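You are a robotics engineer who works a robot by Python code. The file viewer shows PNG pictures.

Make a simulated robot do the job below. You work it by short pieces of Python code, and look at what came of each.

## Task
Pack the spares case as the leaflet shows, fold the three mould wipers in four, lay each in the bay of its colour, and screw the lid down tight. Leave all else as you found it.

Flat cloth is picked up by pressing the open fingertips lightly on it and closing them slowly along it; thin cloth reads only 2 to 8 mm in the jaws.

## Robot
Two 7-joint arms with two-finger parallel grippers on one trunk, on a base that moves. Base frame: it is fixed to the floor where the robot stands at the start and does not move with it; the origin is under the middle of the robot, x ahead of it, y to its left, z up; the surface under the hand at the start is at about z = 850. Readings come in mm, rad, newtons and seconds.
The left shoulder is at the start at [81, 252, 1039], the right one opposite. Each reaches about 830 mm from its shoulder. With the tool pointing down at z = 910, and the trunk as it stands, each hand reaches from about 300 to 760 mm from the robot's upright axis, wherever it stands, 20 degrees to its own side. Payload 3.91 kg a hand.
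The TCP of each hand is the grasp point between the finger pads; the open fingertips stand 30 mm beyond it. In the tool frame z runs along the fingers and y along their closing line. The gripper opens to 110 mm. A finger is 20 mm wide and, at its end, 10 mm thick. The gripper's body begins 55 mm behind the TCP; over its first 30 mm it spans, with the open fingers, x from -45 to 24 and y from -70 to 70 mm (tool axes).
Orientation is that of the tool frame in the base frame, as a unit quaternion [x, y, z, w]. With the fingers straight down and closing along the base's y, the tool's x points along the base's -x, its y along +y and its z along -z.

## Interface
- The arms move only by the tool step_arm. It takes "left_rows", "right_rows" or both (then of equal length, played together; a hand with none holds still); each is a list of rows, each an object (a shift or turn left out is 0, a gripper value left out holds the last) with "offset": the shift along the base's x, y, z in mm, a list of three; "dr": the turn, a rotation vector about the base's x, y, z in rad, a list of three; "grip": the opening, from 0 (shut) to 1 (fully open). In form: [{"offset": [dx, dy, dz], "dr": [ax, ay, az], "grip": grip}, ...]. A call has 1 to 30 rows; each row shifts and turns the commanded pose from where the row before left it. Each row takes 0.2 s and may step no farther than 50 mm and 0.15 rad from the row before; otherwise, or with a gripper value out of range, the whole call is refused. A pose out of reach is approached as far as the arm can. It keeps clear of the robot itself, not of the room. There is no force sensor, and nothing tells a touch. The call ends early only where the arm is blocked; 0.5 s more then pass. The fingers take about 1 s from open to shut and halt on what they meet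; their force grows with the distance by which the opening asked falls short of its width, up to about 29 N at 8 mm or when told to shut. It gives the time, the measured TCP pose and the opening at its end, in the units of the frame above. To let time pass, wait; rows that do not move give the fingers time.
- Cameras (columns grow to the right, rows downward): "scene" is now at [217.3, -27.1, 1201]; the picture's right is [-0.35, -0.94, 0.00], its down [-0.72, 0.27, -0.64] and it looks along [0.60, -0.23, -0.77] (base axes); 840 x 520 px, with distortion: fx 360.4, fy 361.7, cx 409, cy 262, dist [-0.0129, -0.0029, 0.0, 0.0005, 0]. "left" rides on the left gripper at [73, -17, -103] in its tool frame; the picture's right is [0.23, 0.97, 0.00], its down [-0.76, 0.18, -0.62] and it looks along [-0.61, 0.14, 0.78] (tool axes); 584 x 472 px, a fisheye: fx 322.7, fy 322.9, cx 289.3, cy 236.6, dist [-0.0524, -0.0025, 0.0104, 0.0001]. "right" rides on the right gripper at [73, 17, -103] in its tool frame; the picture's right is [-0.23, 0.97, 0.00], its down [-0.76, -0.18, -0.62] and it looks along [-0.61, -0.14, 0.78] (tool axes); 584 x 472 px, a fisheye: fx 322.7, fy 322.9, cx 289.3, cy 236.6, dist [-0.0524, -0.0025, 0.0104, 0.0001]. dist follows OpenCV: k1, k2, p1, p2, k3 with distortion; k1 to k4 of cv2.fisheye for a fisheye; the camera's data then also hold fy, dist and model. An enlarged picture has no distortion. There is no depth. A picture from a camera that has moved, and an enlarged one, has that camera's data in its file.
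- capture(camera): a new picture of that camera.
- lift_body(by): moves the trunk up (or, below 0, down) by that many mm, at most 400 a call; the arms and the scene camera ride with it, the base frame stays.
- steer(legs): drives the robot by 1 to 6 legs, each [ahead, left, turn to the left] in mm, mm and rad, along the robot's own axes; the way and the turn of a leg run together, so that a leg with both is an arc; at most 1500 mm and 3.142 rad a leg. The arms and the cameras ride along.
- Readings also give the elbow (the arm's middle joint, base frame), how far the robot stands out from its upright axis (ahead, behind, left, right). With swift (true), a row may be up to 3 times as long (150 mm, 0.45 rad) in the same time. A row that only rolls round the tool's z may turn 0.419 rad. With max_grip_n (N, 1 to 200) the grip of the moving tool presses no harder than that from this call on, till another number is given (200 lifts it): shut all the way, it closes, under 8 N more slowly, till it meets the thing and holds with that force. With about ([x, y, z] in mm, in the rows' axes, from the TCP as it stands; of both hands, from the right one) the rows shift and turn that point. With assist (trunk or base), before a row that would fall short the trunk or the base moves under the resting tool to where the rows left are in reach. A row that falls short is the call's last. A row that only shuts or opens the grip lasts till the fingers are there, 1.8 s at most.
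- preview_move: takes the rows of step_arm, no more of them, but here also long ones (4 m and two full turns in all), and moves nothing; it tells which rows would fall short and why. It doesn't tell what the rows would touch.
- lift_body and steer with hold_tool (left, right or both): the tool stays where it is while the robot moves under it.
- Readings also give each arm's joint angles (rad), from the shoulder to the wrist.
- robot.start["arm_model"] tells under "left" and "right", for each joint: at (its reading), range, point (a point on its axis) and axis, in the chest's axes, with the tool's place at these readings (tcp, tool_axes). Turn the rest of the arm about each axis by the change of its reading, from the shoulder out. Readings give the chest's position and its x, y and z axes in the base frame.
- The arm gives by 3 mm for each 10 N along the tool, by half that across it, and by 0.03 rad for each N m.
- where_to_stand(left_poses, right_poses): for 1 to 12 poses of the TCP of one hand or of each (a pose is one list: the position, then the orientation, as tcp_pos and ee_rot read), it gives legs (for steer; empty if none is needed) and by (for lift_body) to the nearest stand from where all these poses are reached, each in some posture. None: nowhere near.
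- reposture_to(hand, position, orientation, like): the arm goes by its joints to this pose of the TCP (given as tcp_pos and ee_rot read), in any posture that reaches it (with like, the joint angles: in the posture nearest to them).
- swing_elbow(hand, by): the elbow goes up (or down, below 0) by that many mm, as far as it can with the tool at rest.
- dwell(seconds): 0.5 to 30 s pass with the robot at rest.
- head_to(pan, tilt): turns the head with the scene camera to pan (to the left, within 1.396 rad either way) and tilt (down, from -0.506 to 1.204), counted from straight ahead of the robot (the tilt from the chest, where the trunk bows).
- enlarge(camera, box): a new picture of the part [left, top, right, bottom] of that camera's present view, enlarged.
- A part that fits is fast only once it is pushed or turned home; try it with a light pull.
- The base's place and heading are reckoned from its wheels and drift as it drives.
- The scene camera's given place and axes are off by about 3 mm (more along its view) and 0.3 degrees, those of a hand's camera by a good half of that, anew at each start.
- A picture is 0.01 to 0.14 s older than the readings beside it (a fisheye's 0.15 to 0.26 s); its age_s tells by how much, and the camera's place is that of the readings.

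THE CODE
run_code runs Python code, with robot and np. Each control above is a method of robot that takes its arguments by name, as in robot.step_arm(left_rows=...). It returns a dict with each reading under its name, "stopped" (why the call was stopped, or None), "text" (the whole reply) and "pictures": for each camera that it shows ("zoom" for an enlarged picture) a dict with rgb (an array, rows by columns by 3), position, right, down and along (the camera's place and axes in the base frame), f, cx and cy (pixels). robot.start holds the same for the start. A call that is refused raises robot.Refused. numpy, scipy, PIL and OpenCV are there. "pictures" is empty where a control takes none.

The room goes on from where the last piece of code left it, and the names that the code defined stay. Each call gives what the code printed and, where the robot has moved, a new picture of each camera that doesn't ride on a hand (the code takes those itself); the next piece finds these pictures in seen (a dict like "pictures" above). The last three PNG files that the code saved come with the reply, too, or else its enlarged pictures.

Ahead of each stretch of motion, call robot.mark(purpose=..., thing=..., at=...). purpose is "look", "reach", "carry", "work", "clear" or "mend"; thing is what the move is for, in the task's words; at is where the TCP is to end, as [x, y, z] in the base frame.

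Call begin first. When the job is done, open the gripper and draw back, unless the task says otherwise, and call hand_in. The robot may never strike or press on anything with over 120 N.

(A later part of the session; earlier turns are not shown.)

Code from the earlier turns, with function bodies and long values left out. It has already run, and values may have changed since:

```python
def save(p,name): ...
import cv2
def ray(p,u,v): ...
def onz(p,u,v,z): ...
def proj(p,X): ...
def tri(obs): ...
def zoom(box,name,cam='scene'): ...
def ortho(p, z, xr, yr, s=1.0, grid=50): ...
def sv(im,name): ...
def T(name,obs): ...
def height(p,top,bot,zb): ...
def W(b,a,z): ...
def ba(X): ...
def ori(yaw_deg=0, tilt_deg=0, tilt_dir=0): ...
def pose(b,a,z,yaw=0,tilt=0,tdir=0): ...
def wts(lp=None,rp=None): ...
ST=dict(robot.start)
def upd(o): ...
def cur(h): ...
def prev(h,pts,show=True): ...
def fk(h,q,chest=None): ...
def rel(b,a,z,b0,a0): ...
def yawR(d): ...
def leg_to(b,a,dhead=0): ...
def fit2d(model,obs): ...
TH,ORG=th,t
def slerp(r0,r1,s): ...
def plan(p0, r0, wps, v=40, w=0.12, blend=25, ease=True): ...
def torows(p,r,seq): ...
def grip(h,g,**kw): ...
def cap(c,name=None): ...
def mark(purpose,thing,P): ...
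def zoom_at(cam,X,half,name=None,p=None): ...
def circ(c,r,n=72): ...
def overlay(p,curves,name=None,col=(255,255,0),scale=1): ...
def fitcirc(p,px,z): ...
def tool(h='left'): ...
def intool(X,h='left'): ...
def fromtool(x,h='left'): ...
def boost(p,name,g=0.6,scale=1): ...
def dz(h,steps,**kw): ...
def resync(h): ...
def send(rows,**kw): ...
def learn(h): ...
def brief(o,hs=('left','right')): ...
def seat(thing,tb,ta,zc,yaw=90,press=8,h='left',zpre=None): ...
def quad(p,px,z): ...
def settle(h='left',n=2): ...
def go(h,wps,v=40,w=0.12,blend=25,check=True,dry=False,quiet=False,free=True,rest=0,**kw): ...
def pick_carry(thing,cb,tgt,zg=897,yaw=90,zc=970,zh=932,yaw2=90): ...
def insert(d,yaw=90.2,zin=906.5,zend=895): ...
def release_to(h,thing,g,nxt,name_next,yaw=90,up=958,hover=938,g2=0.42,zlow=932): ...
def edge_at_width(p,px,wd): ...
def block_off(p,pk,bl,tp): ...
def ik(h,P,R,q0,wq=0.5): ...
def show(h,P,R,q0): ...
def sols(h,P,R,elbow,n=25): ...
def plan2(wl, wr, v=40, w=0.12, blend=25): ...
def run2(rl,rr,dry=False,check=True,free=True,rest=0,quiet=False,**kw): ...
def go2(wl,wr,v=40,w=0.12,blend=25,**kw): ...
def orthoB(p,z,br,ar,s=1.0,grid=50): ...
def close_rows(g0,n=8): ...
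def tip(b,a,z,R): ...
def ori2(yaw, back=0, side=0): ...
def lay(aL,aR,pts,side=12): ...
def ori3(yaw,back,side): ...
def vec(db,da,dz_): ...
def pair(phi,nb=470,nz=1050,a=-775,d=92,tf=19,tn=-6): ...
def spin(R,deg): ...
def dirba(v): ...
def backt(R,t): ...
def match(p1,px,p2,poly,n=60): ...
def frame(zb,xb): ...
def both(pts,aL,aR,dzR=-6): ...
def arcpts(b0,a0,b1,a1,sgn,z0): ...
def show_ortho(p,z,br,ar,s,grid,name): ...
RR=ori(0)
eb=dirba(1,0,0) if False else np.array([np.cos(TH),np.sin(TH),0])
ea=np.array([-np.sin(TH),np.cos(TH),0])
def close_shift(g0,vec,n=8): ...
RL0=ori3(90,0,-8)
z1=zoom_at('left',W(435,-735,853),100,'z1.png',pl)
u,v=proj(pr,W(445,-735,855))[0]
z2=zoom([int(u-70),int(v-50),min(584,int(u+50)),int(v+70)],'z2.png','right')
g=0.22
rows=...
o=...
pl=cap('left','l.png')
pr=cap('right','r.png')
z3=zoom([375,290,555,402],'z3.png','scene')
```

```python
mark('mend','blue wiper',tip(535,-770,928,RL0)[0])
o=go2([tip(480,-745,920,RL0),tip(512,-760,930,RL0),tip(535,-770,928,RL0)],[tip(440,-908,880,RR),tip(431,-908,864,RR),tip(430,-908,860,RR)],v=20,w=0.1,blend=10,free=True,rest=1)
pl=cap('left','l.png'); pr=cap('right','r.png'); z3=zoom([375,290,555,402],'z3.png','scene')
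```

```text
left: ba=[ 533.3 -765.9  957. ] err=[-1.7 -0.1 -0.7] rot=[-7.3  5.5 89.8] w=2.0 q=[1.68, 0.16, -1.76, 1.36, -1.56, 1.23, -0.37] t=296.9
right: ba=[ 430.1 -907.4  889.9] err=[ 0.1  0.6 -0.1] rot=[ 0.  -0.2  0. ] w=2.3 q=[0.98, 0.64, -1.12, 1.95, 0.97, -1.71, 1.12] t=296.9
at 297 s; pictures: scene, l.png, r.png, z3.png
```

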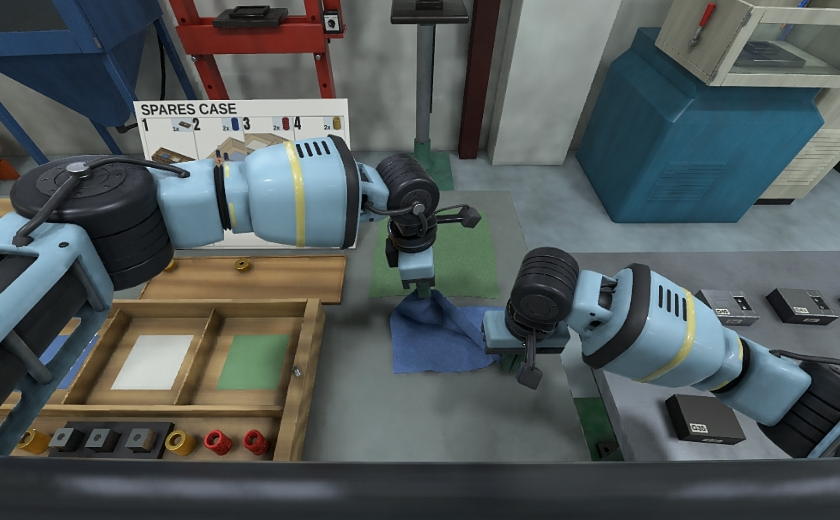

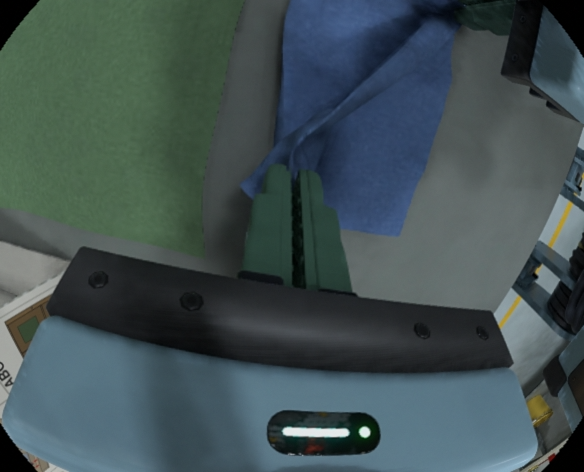

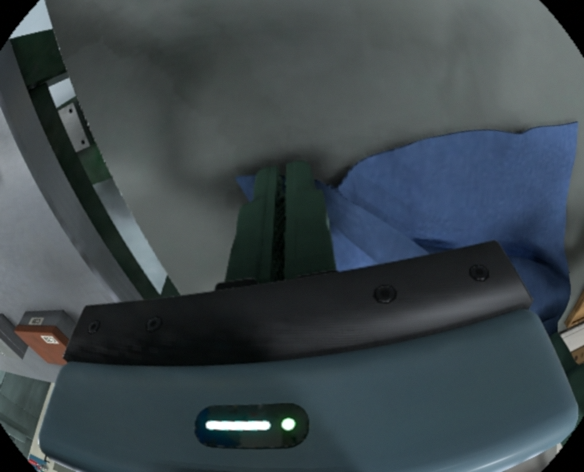

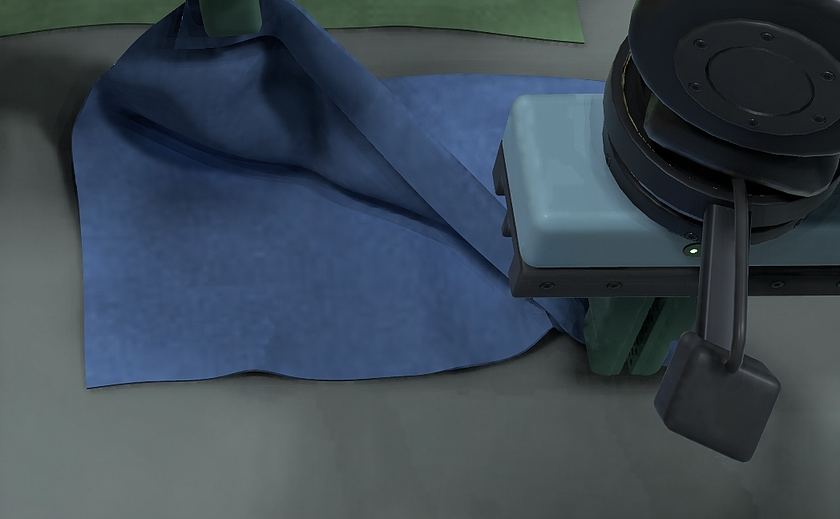

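```python
o=go('left',[tip(536,-768,903,RL0),tip(522,-757,890,RL0),tip(490,-743,880,RL0),tip(462,-737,870,RL0)],v=16,blend=8,rest=1)
pl=cap('left','l.png'); z3=zoom([375,290,555,402],'z3.png','scene'); show_ortho(pl,853,(380,600),(-900,-660),3,20,'o2.png')
```

```text
left: ba=[ 462.5 -732.9  899.6] err=[ 0.5 -0.  -0.1] rot=[-7.3  5.4 89.8] w=2.0 q=[1.62, 0.29, -1.87, 1.66, -1.73, 1.1, -0.15] t=298.9
at 299 s; pictures: scene, l.png, z3.png, o2.png
```

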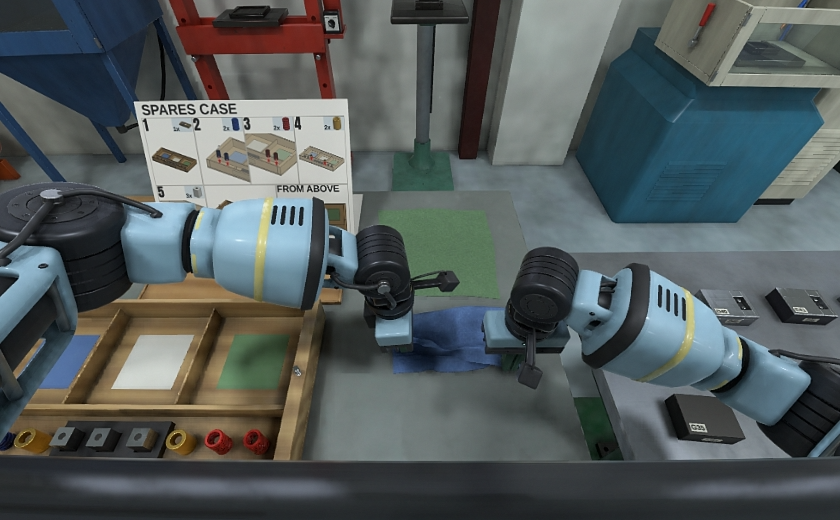

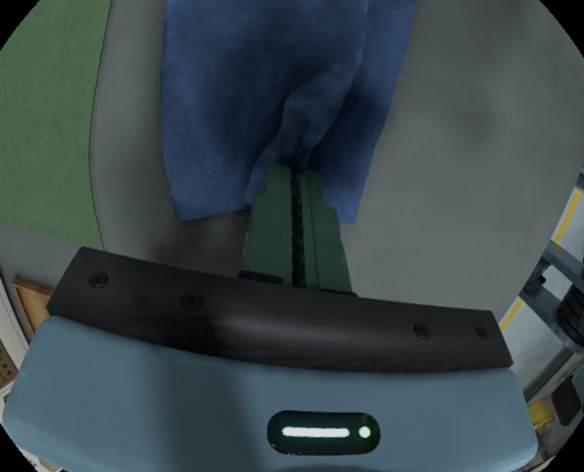

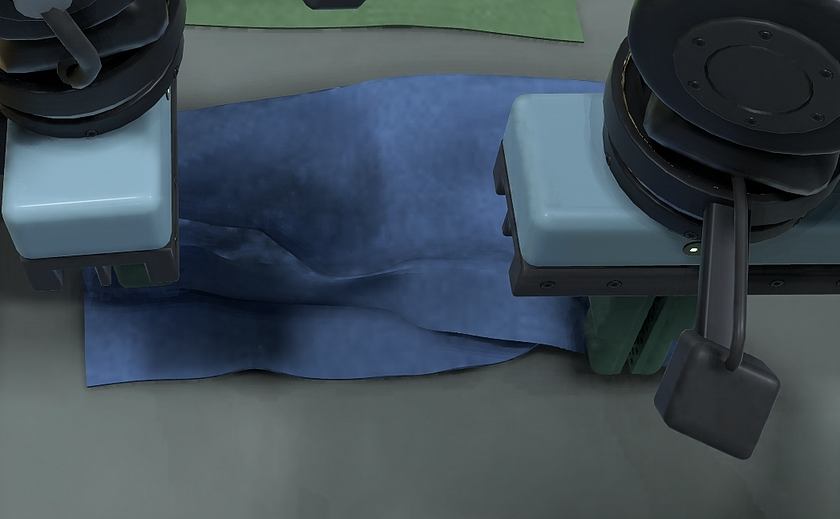

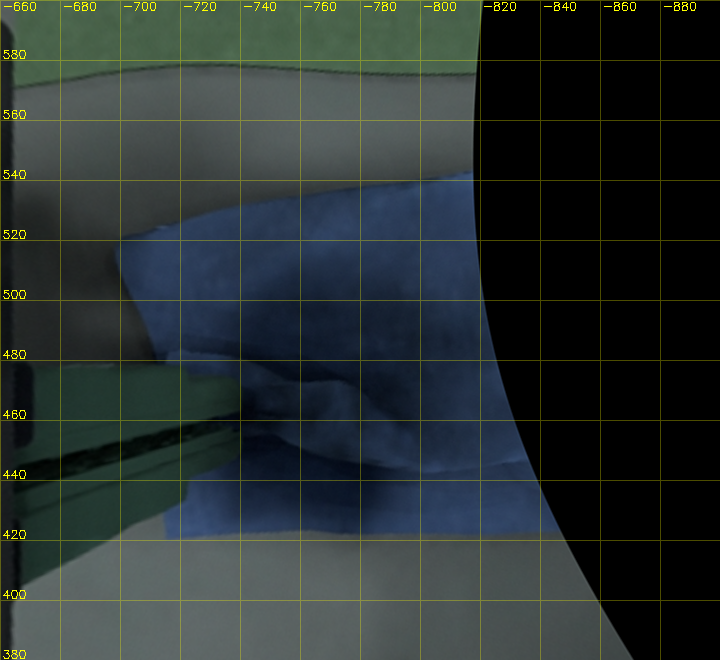

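```python
mark('clear','blue wiper',tip(445,-736,900,RL0)[0])
o=go2([tip(450,-736,860,RL0),tip(447,-736,853.2,RL0)],[tip(427,-914,857,RR),tip(426,-916,850.8,RR)],v=10,w=0.1,blend=3,free=False,check=False)
def open_shift(g1,vec,n=7,g0=0.02):
    return [{'offset':[float(x) for x in np.array(vec)/n],'grip':float(g)} for g in np.linspace(g0,g1,n+1)[1:]]
o=run2(open_shift(0.28,-eb*14),open_shift(0.42,-ea*21),check=False,free=False,rest=1)
RN=ori2(0,-15); RF=ori2(180,15)
print(ba(cur('left')[0]),ba(cur('right')[0]))
for h,pts in (('left',[tip(445,-760,930,ori2(45,-8)),tip(445,-920,900,RN),tip(445,-920,851,RN),tip(445,-800,1120,RN)]),('right',[tip(480,-960,930,ori2(90,8)),tip(530,-920,900,RF),tip(530,-920,851,RF),tip(530,-800,1120,RF)])): prev(h,pts)
```

```text
left: ba=[ 447.3 -730.7  884.2] err=[0.3 1.2 1.3] rot=[-7.3  5.4 89.8] w=2.0 q=[1.59, 0.3, -1.89, 1.7, -1.77, 1.09, -0.1] t=300.3
right: ba=[ 425.5 -914.1  884.5] err=[-0.5  1.9  3.7] rot=[ 0.1 -0.3  0. ] w=2.3 q=[0.96, 0.66, -1.13, 1.96, 0.96, -1.68, 1.1] t=300.3
left: ba=[ 433.6 -732.4  883.7] err=[ 0.6 -0.6  0.8] rot=[-6.9  5.3 89.7] w=31.2 q=[1.59, 0.3, -1.9, 1.74, -1.8, 1.09, -0.06] t=302.2
right: ba=[ 426.3 -934.7  883.3] err=[0.3 2.3 2.5] rot=[ 0.4 -0.3  0.2] w=46.4 q=[0.94, 0.72, -1.11, 1.98, 0.98, -1.66, 1.07] t=302.2
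[ 433.6 -732.4  883.7] [ 426.3 -934.7  883.3]
left [ 565.3 -732.8 1149. ] left hand would fall short: row 2, 3, 4 (row 2: the arm would meet the other arm; short by 87.0 mm and 0.436 rad; another posture of the arm reaches the last pose; with assist the robot looks for a place from which the rows are in reach)
right [ 664.5 -716.6 1149. ] every row is in reach
at 302 s; pictures: scene
```

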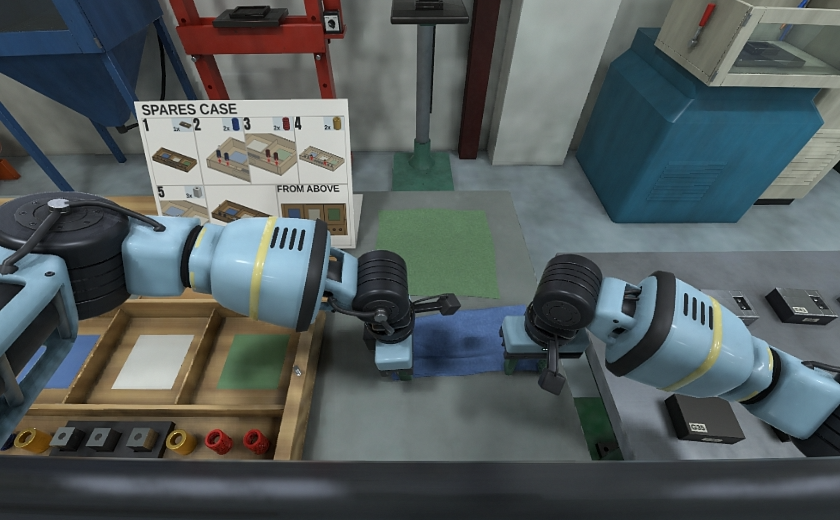

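```python
G=0.42
wl=[tip(436,-738,880,RL0),tip(436,-770,925,ori2(55,-8))+(G,),tip(438,-840,925,ori2(20,-14)),tip(440,-915,900,RN)]
wr=[tip(428,-938,880,RR),tip(470,-955,925,ori2(60,5))+(G,),tip(515,-945,925,ori2(135,12)),tip(530,-915,900,RF)]
rl,rr=plan2(wl,wr,v=30,w=0.145,blend=20)
print(len(rl))
run2(rl,rr,dry=True)
```

```text
24
24 rows; PREVIEW: every row is in reach
at 302 s; pictures: scene
```

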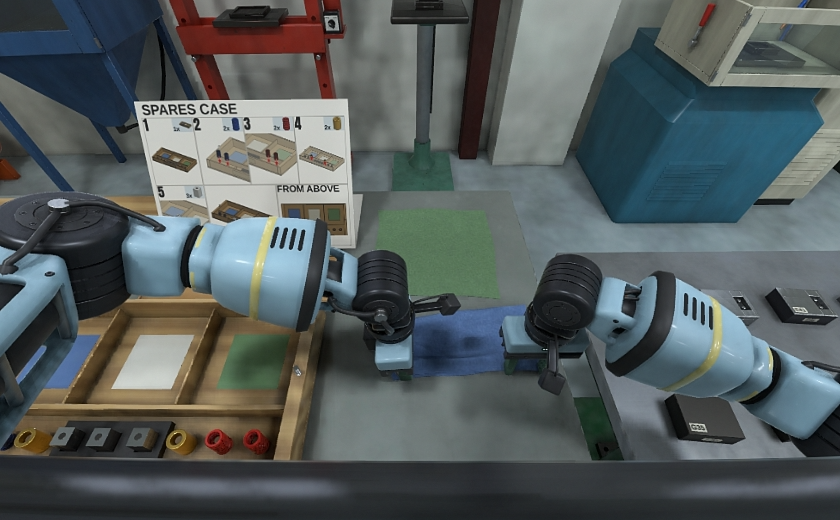

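```python
mark('reach','blue wiper',tip(485,-915,851,RN)[0])
o=run2(rl[:11],rr[:11],check=False,rest=1)
pl=cap('left','l.png'); pr=cap('right','r.png'); z3=zoom([375,290,555,402],'z3.png','scene'); show_ortho(z3,853,(360,600),(-1010,-660),2.5,20,'z3.png')
```

```text
left: ba=[ 432.2 -775.3  950.5] err=[ 0.2 -0.1 -1.1] rot=[-2.5 -7.7 54. ] w=46.0 q=[1.78, 0.11, -1.91, 1.76, -1.76, 1.25, -0.48] t=305.1
right: ba=[ 481.5 -951.3  954.5] err=[-1.4  1.1  0.6] rot=[ 4.3  5.4 76.8] w=46.4 q=[1.24, 0.71, -1.17, 1.78, 1.29, -1.74, -0.37] t=305.1
at 305 s; pictures: scene, l.png, r.png, z3.png
```

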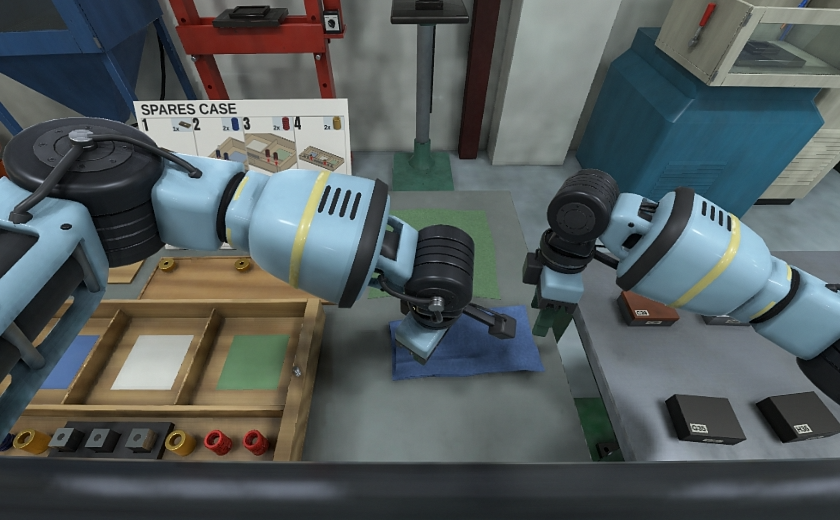

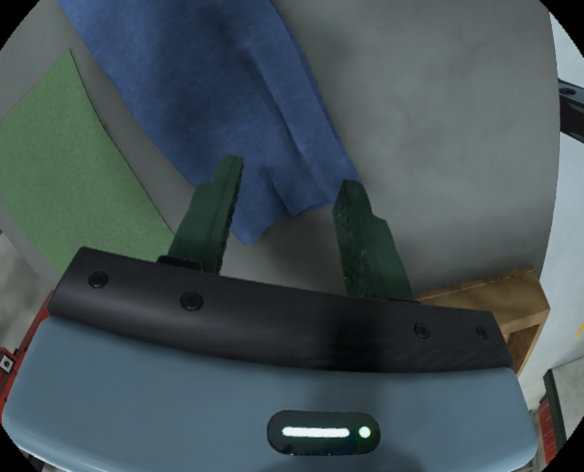

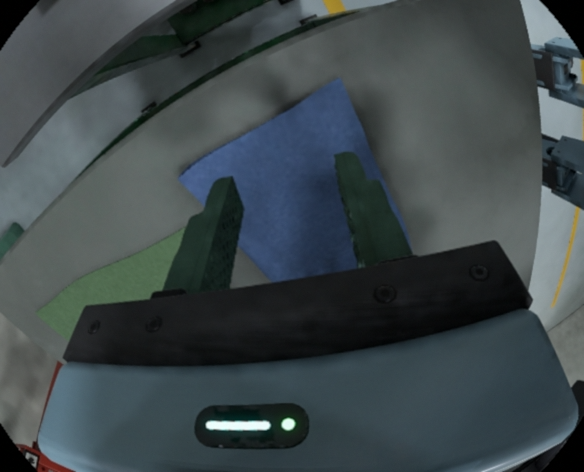

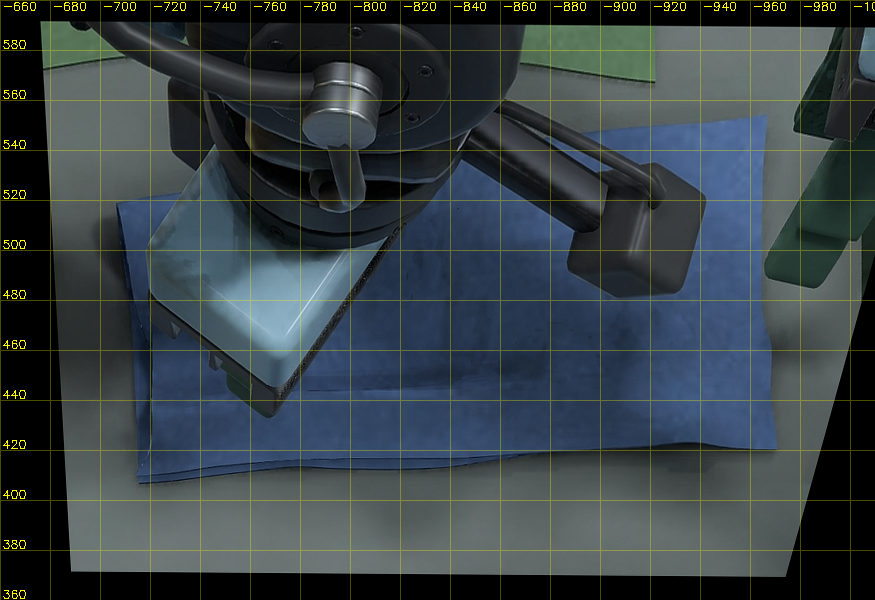

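```python
z2=zoom([160,50,400,240],'z2.png','right'); show_ortho(z2,854,(380,600),(-1010,-810),3,20,'o3.png')
wl=[tip(438,-840,925,ori2(20,-14)),tip(443,-925,890,RN),tip(444,-930,866,RN)]
wr=[tip(515,-945,925,ori2(135,12)),tip(530,-929,890,RF),tip(530,-928,866,RF)]
rl,rr=plan2(wl,wr,v=30,w=0.145,blend=15)
run2(rl,rr,dry=True)
```

```text
15 rows; PREVIEW: left hand would fall short: row 14, 15 (row 14: the arm would meet the robot's body; short by 7.0 mm and 0.017 rad; no clear posture reaches the last pose from here; it does with the base -71.0 mm ahead and -71.0 to the left; it does with the tool turned by [-0.244, -0.035, -0.07] rad about the base axes; with assist the robot looks for a place from which the rows are in reach)
at 305 s; pictures: scene, z2.png, o3.png
```

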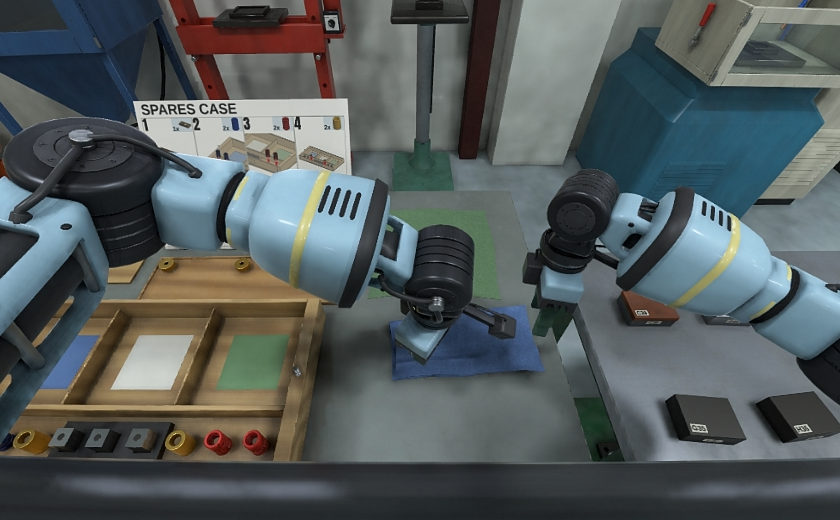

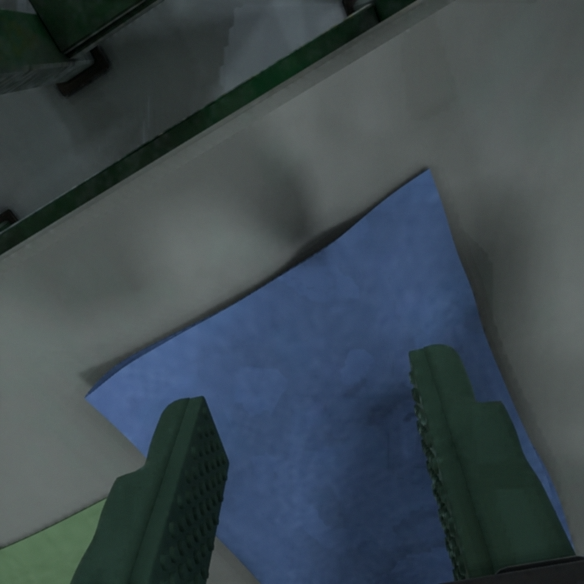

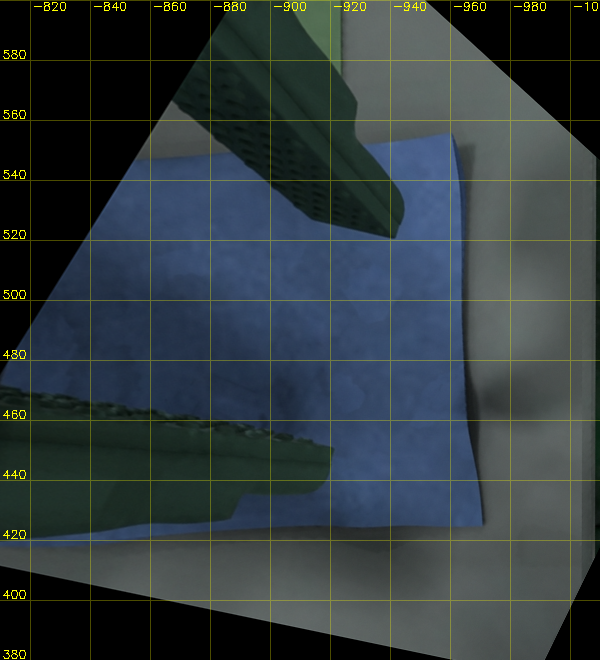

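```python
def trial(bn,bf,aL=-930):
    Rn=ori2(0,bn); Rf=ori2(180,bf)
    wl=[tip(440,-840,925,ori2(20,bn)),tip(445,aL+5,890,Rn),tip(446,aL,866,Rn),tip(446,aL,849,Rn)]
    wr=[tip(515,-945,925,ori2(135,12)),tip(530,-929,890,Rf),tip(530,-928,866,Rf),tip(530,-928,849,Rf)]
    rl,rr=plan2(wl,wr,v=30,w=0.145,blend=15)
    print(bn,bf,aL,robot.preview_move(left_rows=rl,right_rows=rr)['text'][:260])
for bn,bf in ((-10,18),(-8,20),(-5,22),(-10,15),(-7,17)): trial(bn,bf)
```

```text
-10 18 -930 left hand would fall short: row 13, 14, 15 (row 13: the arm would meet the robot's body; short by 9.0 mm and 0.0 rad; no clear posture reaches the last pose from here; it does with the base -71.0 mm ahead and -71.0 to the left; it does with the tool turned by 
-8 20 -930 left hand would fall short: row 12, 14, 15 (row 12: the arm would meet the robot's body; short by 8.0 mm and 0.035 rad; no clear posture reaches the last pose from here; it does with the base -71.0 mm ahead and -71.0 to the left; it does with the tool turned b
-5 22 -930 left hand would fall short: row 12, 14, 15 (row 12: the arm would meet the robot's body; short by 8.0 mm and 0.035 rad; no clear posture reaches the last pose from here; it does with the base -71.0 mm ahead and -71.0 to the left; it does with the tool turned b
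-10 15 -930 left hand would fall short: row 13, 14, 15 (row 13: the arm would meet the robot's body; short by 9.0 mm and 0.0 rad; no clear posture reaches the last pose from here; it does with the base -71.0 mm ahead and -71.0 to the left; it does with the tool turned by 
-7 17 -930 left hand would fall short: row 12, 14, 15 (row 12: the arm would meet the robot's body; short by 8.0 mm and 0.035 rad; no clear posture reaches the last pose from here; it does with the base -71.0 mm ahead and -71.0 to the left; it does with the tool turned b
at 305 s; pictures: scene
```

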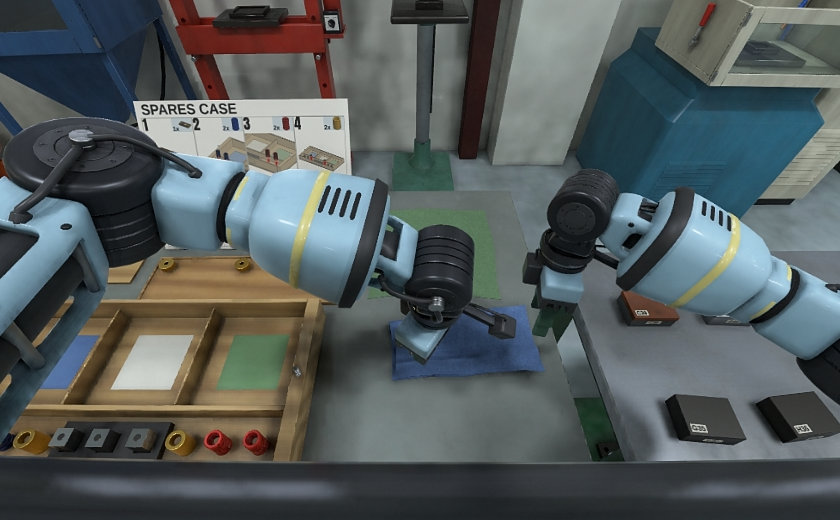

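```python
leg=leg_to(50,-842); print(leg)
o=upd(robot.steer(legs=[leg])); print(o['stopped']); resync('left'); resync('right'); brief(o,('left',)); brief(o,('right',))
print(ST['robot x, y, heading'], ba(np.r_[ST['robot x, y, heading'][:2],0]))
pl=cap('left'); show_ortho(pl,854,(380,600),(-1010,-760),3,20,'o3.png')
for bn,bf in ((-15,15),(-12,15)): trial(bn,bf)
```

```text
[-1.4667430369807855, -99.68226020231488, 0.011095490411729858]
stopped in leg 1: the robot was blocked (the scanner: something stands in the base's way); the commanded pose is now the measured one
left: ba=[ 433.1 -789.   950.7] err=[0. 0. 0.] rot=[-2.5 -7.7 54.1] w=46.0 q=[1.78, 0.11, -1.91, 1.76, -1.76, 1.25, -0.48] t=307.7 stopped=stopped in leg 1: the robot was blocked (the scanner: something stands in the base's way); the commanded pose is now the measured one
right: ba=[ 483.2 -966.5  952.6] err=[0. 0. 0.] rot=[ 4.3  5.4 76.8] w=46.4 q=[1.24, 0.71, -1.17, 1.78, 1.29, -1.74, -0.37] t=307.7 stopped=stopped in leg 1: the robot was blocked (the scanner: something stands in the base's way); the commanded pose is now the measured one
[177.1, -750.0, 0.156] [  51.4 -754.3    0. ]
-15 15 -930 every row is in reach
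-12 15 -930 every row is in reach
at 308 s; pictures: scene, o3.png
```

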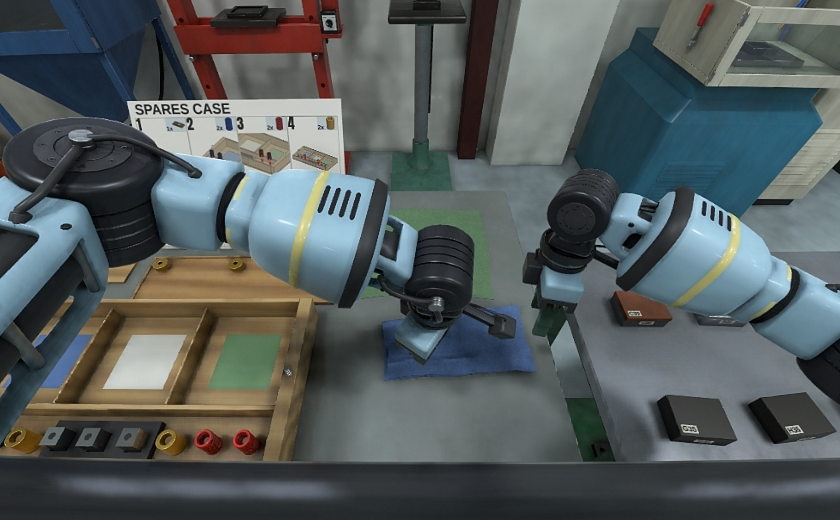

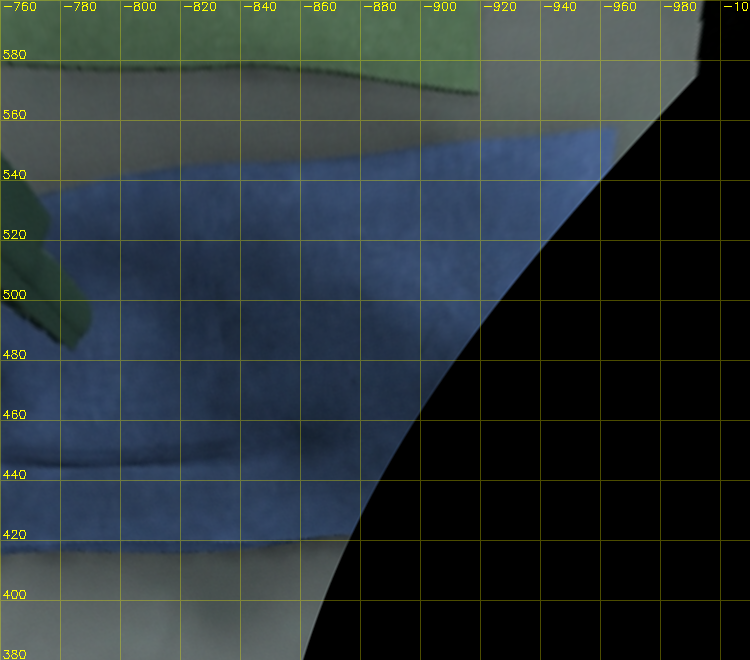

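```python
wl=[tip(440,-845,925,ori2(20,-14)),tip(444,-924,890,RN),tip(445,-929,864,RN)]
wr=[tip(515,-945,925,ori2(135,12)),tip(531,-928,890,RF),tip(531,-927,864,RF)]
o=go2(wl,wr,v=30,w=0.145,blend=15,rest=1)
pl=cap('left','l.png'); pr=cap('right','r.png')
```

```text
left: ba=[ 435.6 -928.1  892.4] err=[-1.7  0.9 -0.6] rot=[  2.2 -14.9   0.2] w=46.0 q=[1.45, -0.29, -1.77, 1.24, -2.09, 1.38, -1.5] t=312.2
right: ba=[ 538.1 -926.8  892.8] err=[-0.6  0.2 -0.2] rot=[ 23.4   3.5 178.4] w=46.4 q=[1.32, 0.44, -1.34, 1.25, 1.36, -1.66, -2.36] t=312.2
at 312 s; pictures: scene, l.png, r.png
```

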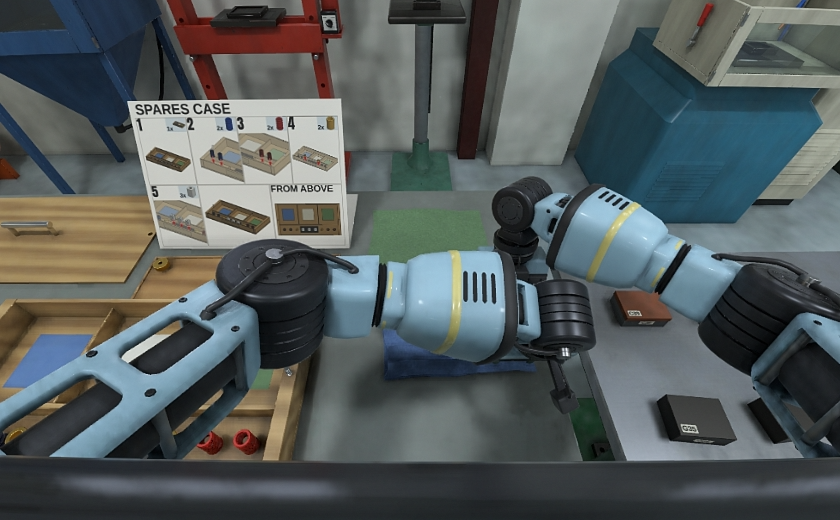

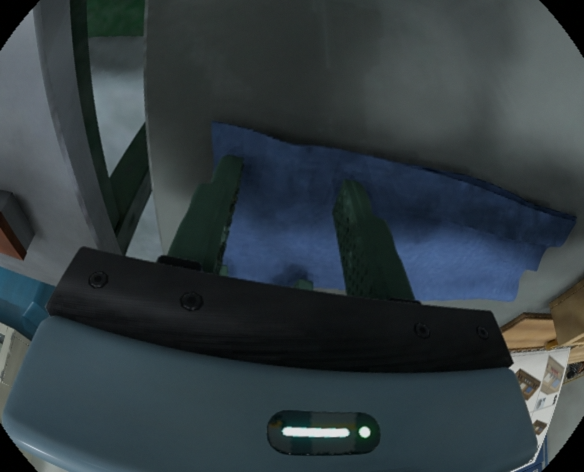

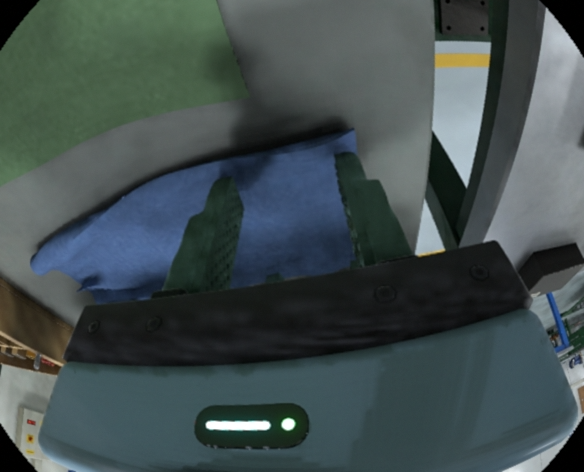

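```python
show_ortho(pl,854,(380,600),(-1010,-680),2.5,20,'o2.png'); show_ortho(pr,854,(380,600),(-1010,-680),2.5,20,'o3.png')
```

```text
at 312 s; pictures: o2.png, o3.png
```

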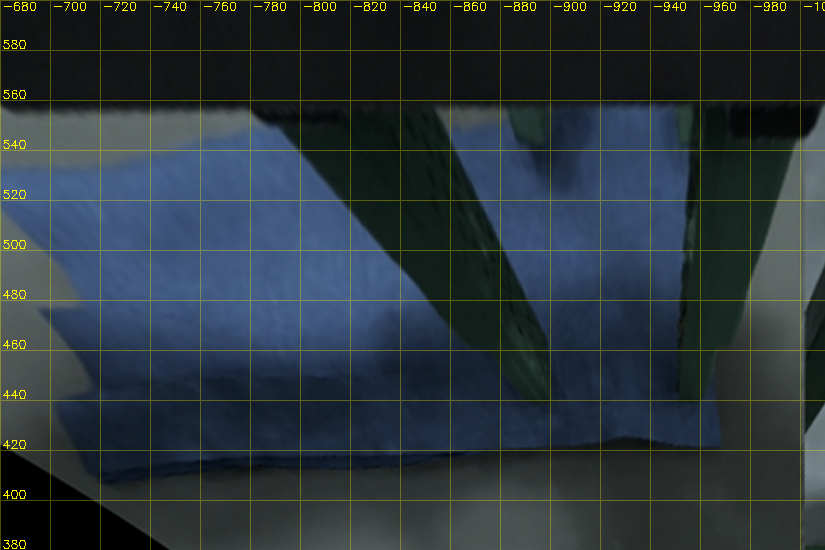

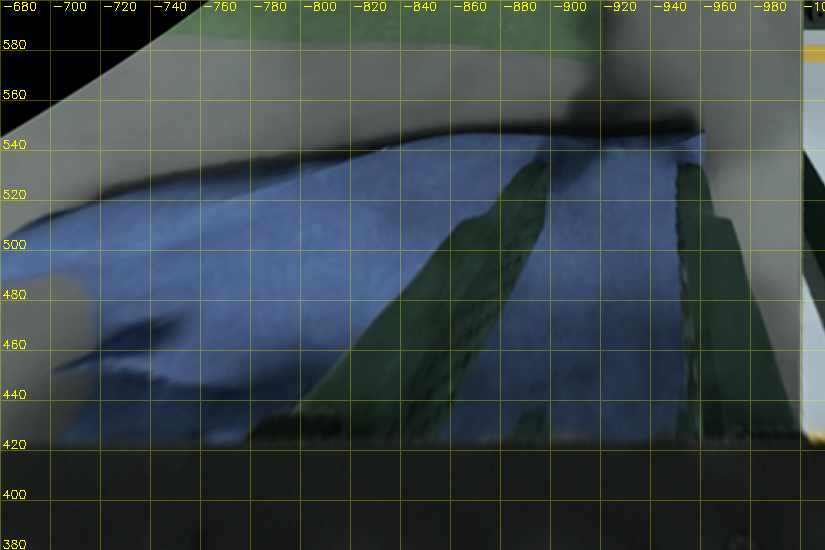

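```python
o=go2([tip(445,-930,851.8,RN)],[tip(531,-926,851.8,RF)],v=8,blend=1,free=False,check=False,rest=1)
o=run2(close_rows(G),close_rows(G),check=False,free=False,rest=1)
def pair(b,a,z,Rl=None,Rr=None,hw=43):
    return tip(b-hw,a,z,Rl or RN),tip(b+hw,a,z,Rr or RF)
def go_pair(pts,v=35,blend=20,dry=False,**kw):
    ws=[pair(*p) for p in pts]
    return go2([w[0] for w in ws],[w[1] for w in ws],v=v,blend=blend,dry=dry,**kw)
go_pair([(488,-926,875),(486,-890,960),(480,-820,1050),(470,-765,1135)],dry=True)
```

```text
left: ba=[ 437.4 -930.8  884.3] err=[ 0.1 -0.8  3.5] rot=[  2.4 -14.9   0.2] w=46.0 q=[1.43, -0.3, -1.78, 1.2, -2.1, 1.37, -1.51] t=313.2
right: ba=[ 537.8 -925.6  882.8] err=[-1.   0.4  2. ] rot=[ 23.    3.9 178.3] w=46.4 q=[1.3, 0.42, -1.34, 1.23, 1.35, -1.65, -2.37] t=313.2
left: ba=[ 436.  -930.1  884.7] err=[-1.3 -0.1  3.9] rot=[  2.4 -15.3   0.1] w=4.0 q=[1.43, -0.3, -1.78, 1.21, -2.1, 1.37, -1.5] t=317.0
right: ba=[ 538.  -925.7  882.9] err=[-0.8  0.3  2.1] rot=[ 22.8   3.8 178.5] w=3.2 q=[1.31, 0.42, -1.34, 1.23, 1.35, -1.65, -2.37] t=317.0
11 rows; PREVIEW: every row is in reach
at 317 s; pictures: scene
```

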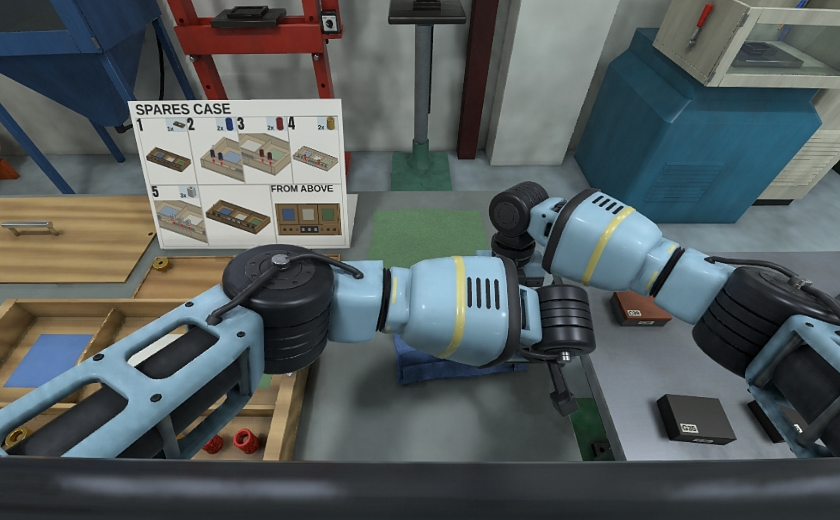

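```python
mark('carry','blue wiper',tip(447,-130,870,RN)[0])
o=go_pair([(488,-926,875),(486,-890,960),(478,-820,1050),(460,-765,1135)],v=32,rest=2)
pl=cap('left','l.png'); pr=cap('right','r.png')
```

```text
left: ba=[ 408.3 -764.  1164.9] err=[-0.9  1.   0.9] rot=[  2.4 -15.    0.1] w=4.0 q=[1.96, 0.23, -1.43, 1.98, -1.58, 1.71, -1.39] t=320.0
right: ba=[ 511.2 -764.3 1164.3] err=[0.4 0.7 0.3] rot=[ -22.8   -3.8 -178.4] w=3.1 q=[1.93, 0.13, -1.5, 1.23, 1.93, -1.82, -1.99] t=320.0
at 321 s; pictures: scene, l.png, r.png
```

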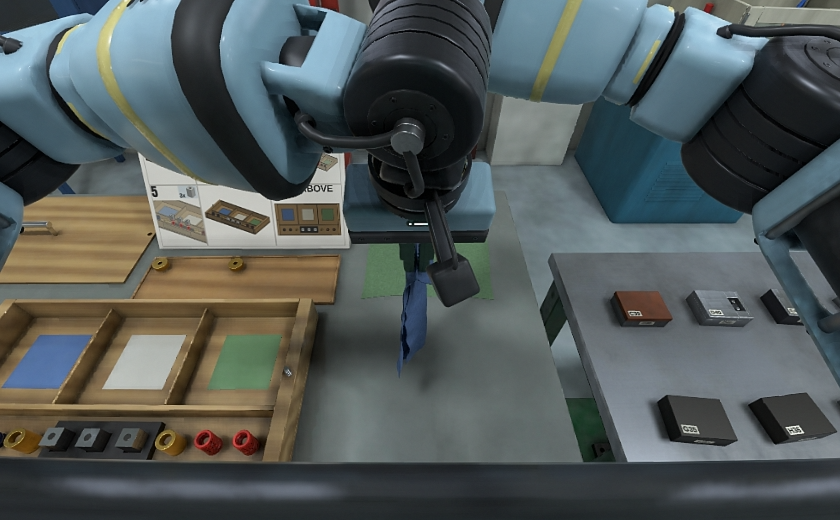

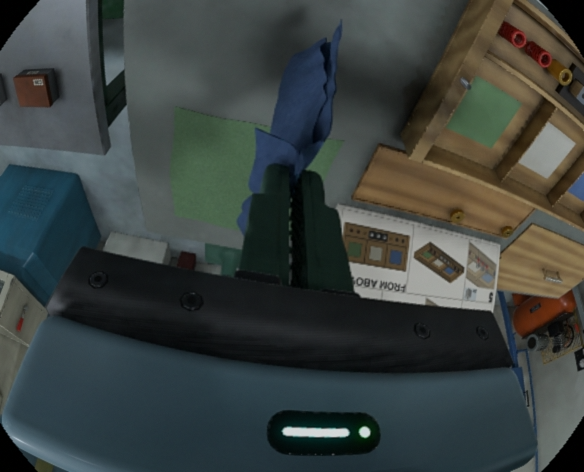

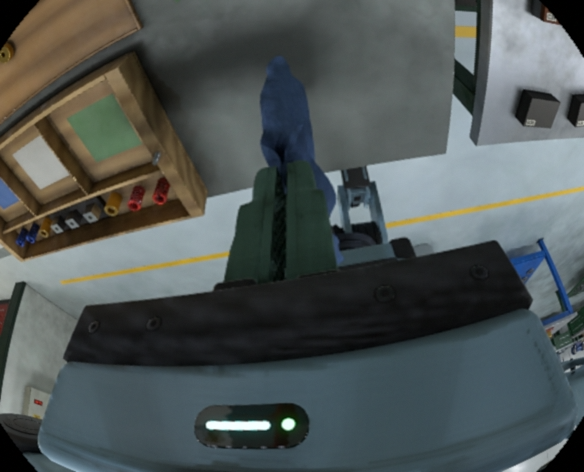

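```python
zs=zoom([365,250,465,390],'zs.png','scene'); zl=zoom([230,5,390,185],'zl.png','left'); zr=zoom([220,45,350,190],'zr.png','right')
for z,n in ((zs,'zs.png'),(zl,'zl.png'),(zr,'zr.png')): boost(z,n,0.7)
```

```text
at 322 s; pictures: zs.png, zl.png, zr.png
```

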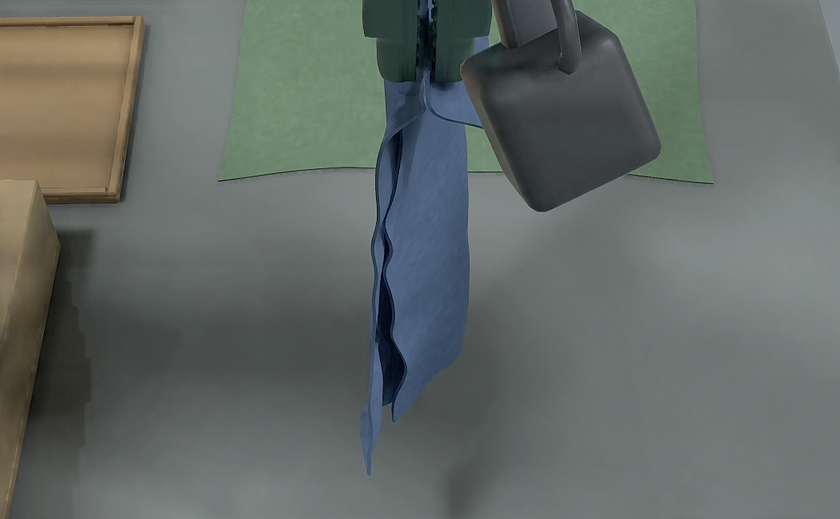

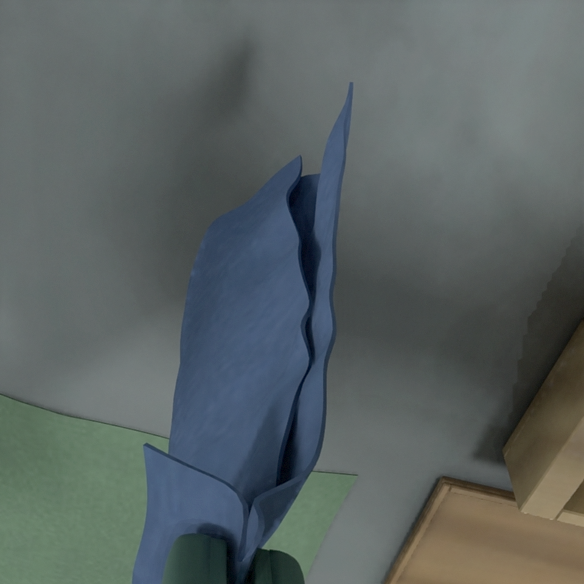

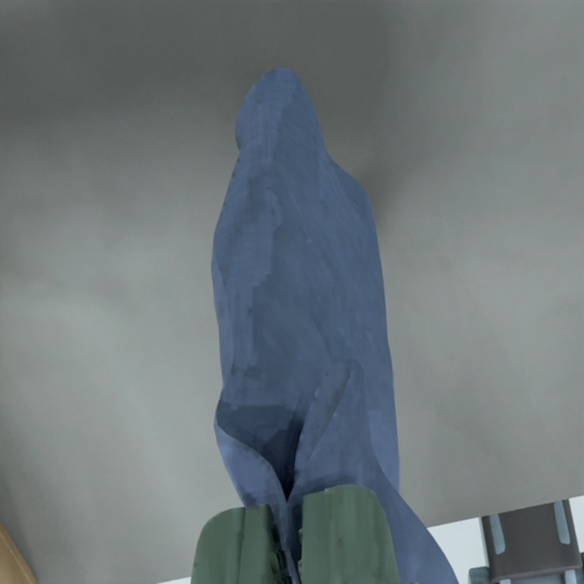

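```python
T('outer corner (+a layer)',[(zs,369,475),(zl,351,82)])
T('other corner',[(zs,395,422),(zl,300,156)])
for z in (925,935,945): print(z,ba(onz(zr,280,68,z)))
print(ST.keys())
```

```text
outer corner (+a layer) [ 494.7 -687.9  937.9] ba [ 374.8 -744.3  937.9] [2.0, 2.0]
other corner [ 521.5 -693.3  929.2] ba [ 400.4 -753.9  929.2] [2.4, 2.4]
925 [ 489.1 -767.5  925. ]
935 [ 492.8 -767.9  935. ]
945 [ 496.5 -768.4  945. ]
dict_keys(['stopped', 'text', 'time_s', 'left_tcp_pos', 'left_ee_rot', 'left_width', 'left_joint angles', 'left_elbow', 'right_tcp_pos', 'right_ee_rot', 'right_width', 'right_joint angles', 'right_elbow', 'trunk travel left (down, up)', 'robot x, y, heading', 'stands out', 'chest position', 'chest axes', 'head pan, tilt', 'pictures', 'arm_model', "left joints allow a turn about the tool's z of", "right joints allow a turn about the tool's z of", 'stopped in leg 1'])
at 322 s; pictures: none, as the robot has not moved
```

```python
leg=leg_to(56,-230); print(leg)
o=upd(robot.steer(legs=[leg])); print(o['stopped']); resync('left'); resync('right'); brief(o,('left',)); brief(o,('right',))
print(ST['robot x, y, heading'], ba(np.r_[ST['robot x, y, heading'][:2],0]))
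ps=cap('scene'); pl=cap('left','l.png'); pr=cap('right','r.png')
show_ortho(ps,856,(260,620),(-600,0),1.6,20,'o1.png')
```

```text
[3.0199311839177287, 524.2941813932026, 0.006095490411729854]
None
left: ba=[ 413.1 -225.1 1164. ] err=[0. 0. 0.] rot=[  2.4 -15.    0.2] w=4.0 q=[1.96, 0.23, -1.43, 1.98, -1.59, 1.71, -1.39] t=326.9
right: ba=[ 514.5 -225.7 1163. ] err=[0. 0. 0.] rot=[ -22.8   -3.8 -178.3] w=3.2 q=[1.93, 0.13, -1.5, 1.23, 1.93, -1.82, -1.99] t=326.9
[98.3, -221.8, 0.162] [  58.9 -220.3    0. ]
at 329 s; pictures: scene, l.png, r.png, o1.png
```

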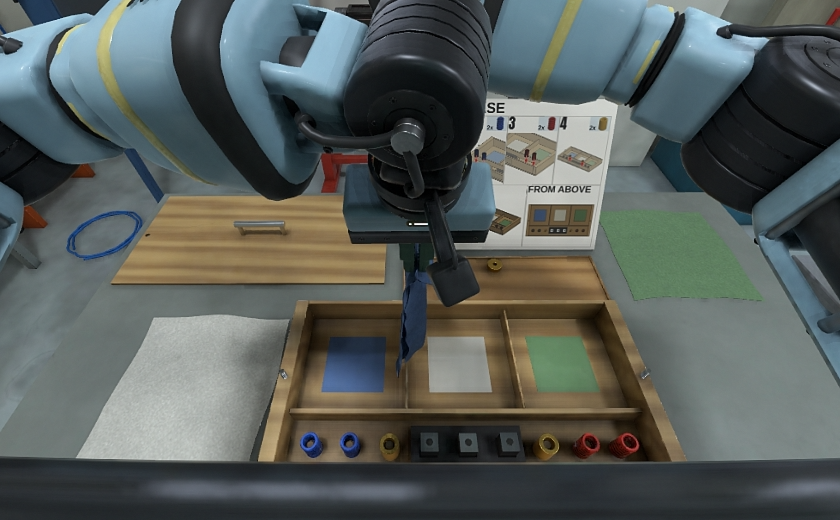

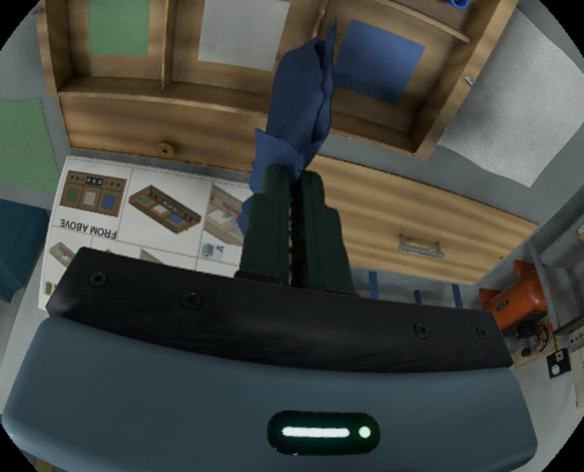

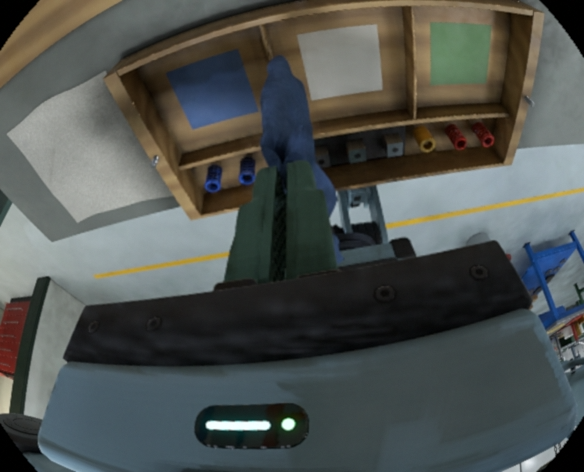

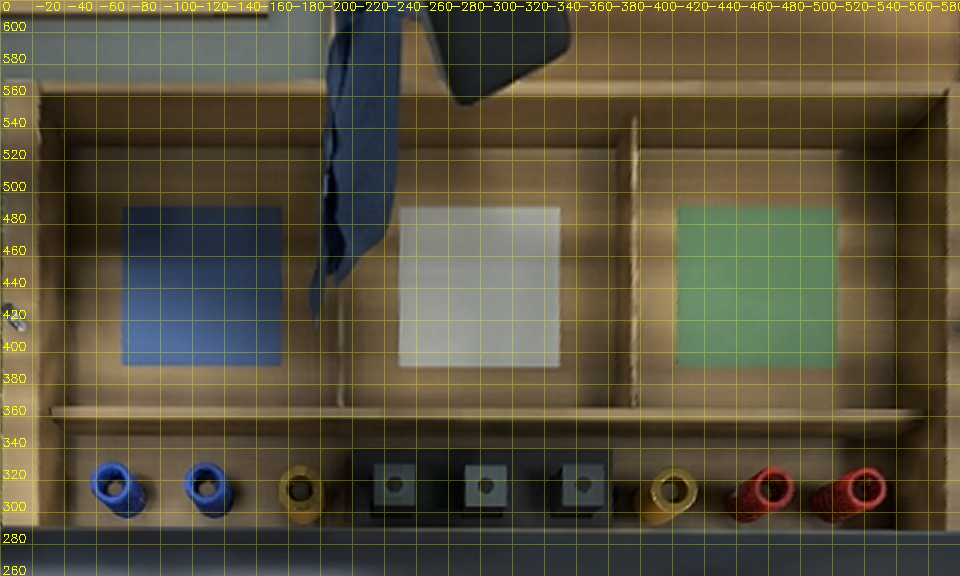

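```python
def patch(p,name,cb=445,show=False):
    ca={'blue':-129,'white':-302,'green':-475}[name]; s=2
    im=orthoB(p,856,(cb-75,cb+75),(ca-75,ca+75),s,0).astype(float)+1
    R_,G_,B_=im[...,0],im[...,1],im[...,2]
    m={'blue':B_/R_>1.15,'white':B_/R_>0.82,'green':G_/R_>1.08}[name]&(im.sum(2)>20)
    n,lab,st,ce=cv2.connectedComponentsWithStats(m.astype(np.uint8))
    k=lab[150,150]
    if k==0: return None
    pts=np.argwhere(lab==k)[:,::-1].astype(np.float32); (u,v),(w_,h_),an=cv2.minAreaRect(pts)
    return np.round([cb+75-v/s,ca+75-u/s,w_/s,h_/s,(an+45)%90-45,len(pts)/s/s/1e4],1)
for nm,p in (('scene',ps),('left',pl),('right',pr)):
    for c in ('blue','white','green'): print(nm,c,patch(p,c))
```

```text
scene blue [ 441.2 -125.8   98.5   99.5    0.     1. ]
scene white [ 440.8 -299.5   99.5  100.     0.     1. ]
scene green [ 440.8 -473.2   99.5  100.5    0.     1. ]
left blue [ 456.8 -137.8  126.5  131.5    0.     1.3]
left white [ 442.  -296.5  102.   101.     0.     1. ]
left green [ 446.9 -470.7  100.    91.     0.4    0.9]
right blue [ 442.5 -123.    99.   100.     0.     1. ]
right white [ 441.8 -297.   100.5  101.     0.     1. ]
right green [ 441.2 -470.9   99.4   99.2    0.5    1. ]
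at 329 s; pictures: none, as the robot has not moved
```

```python
def rereg(db,da,dth=0,about=(445,-302)):
    global ORG,TH,eb,ea
    P=W(about[0]+db,about[1]+da,0)[:2]; TH=TH+np.radians(dth)
    c,s=np.cos(TH),np.sin(TH); ORG=np.array([P[0]-(about[0]*c-about[1]*s),P[1]-(about[0]*s+about[1]*c)])
    eb=np.array([c,s,0]); ea=np.array([-s,c,0])
rereg(-3.3,5.0,-0.1)
RN=ori2(0,-15); RF=ori2(180,15)
def PS(b,a,z,side=0,bn=-15,bf=15): return (b,a,z,ori3(0,bn,side),ori3(180,bf,side))
sweep=[PS(462,-250,1095),PS(461,-245,1072),PS(461,-205,1066),PS(461,-160,1057,4),PS(461,-112,1030,8),PS(461,-80,997,10),PS(461,-68,975,10)]
go_pair(sweep+[PS(458,-55,935,10),PS(452,-100,915,4),PS(450,-138,864,0)],v=20,blend=12,dry=True)
```

```text
22 rows; PREVIEW: every row is in reach
at 329 s; pictures: scene
```

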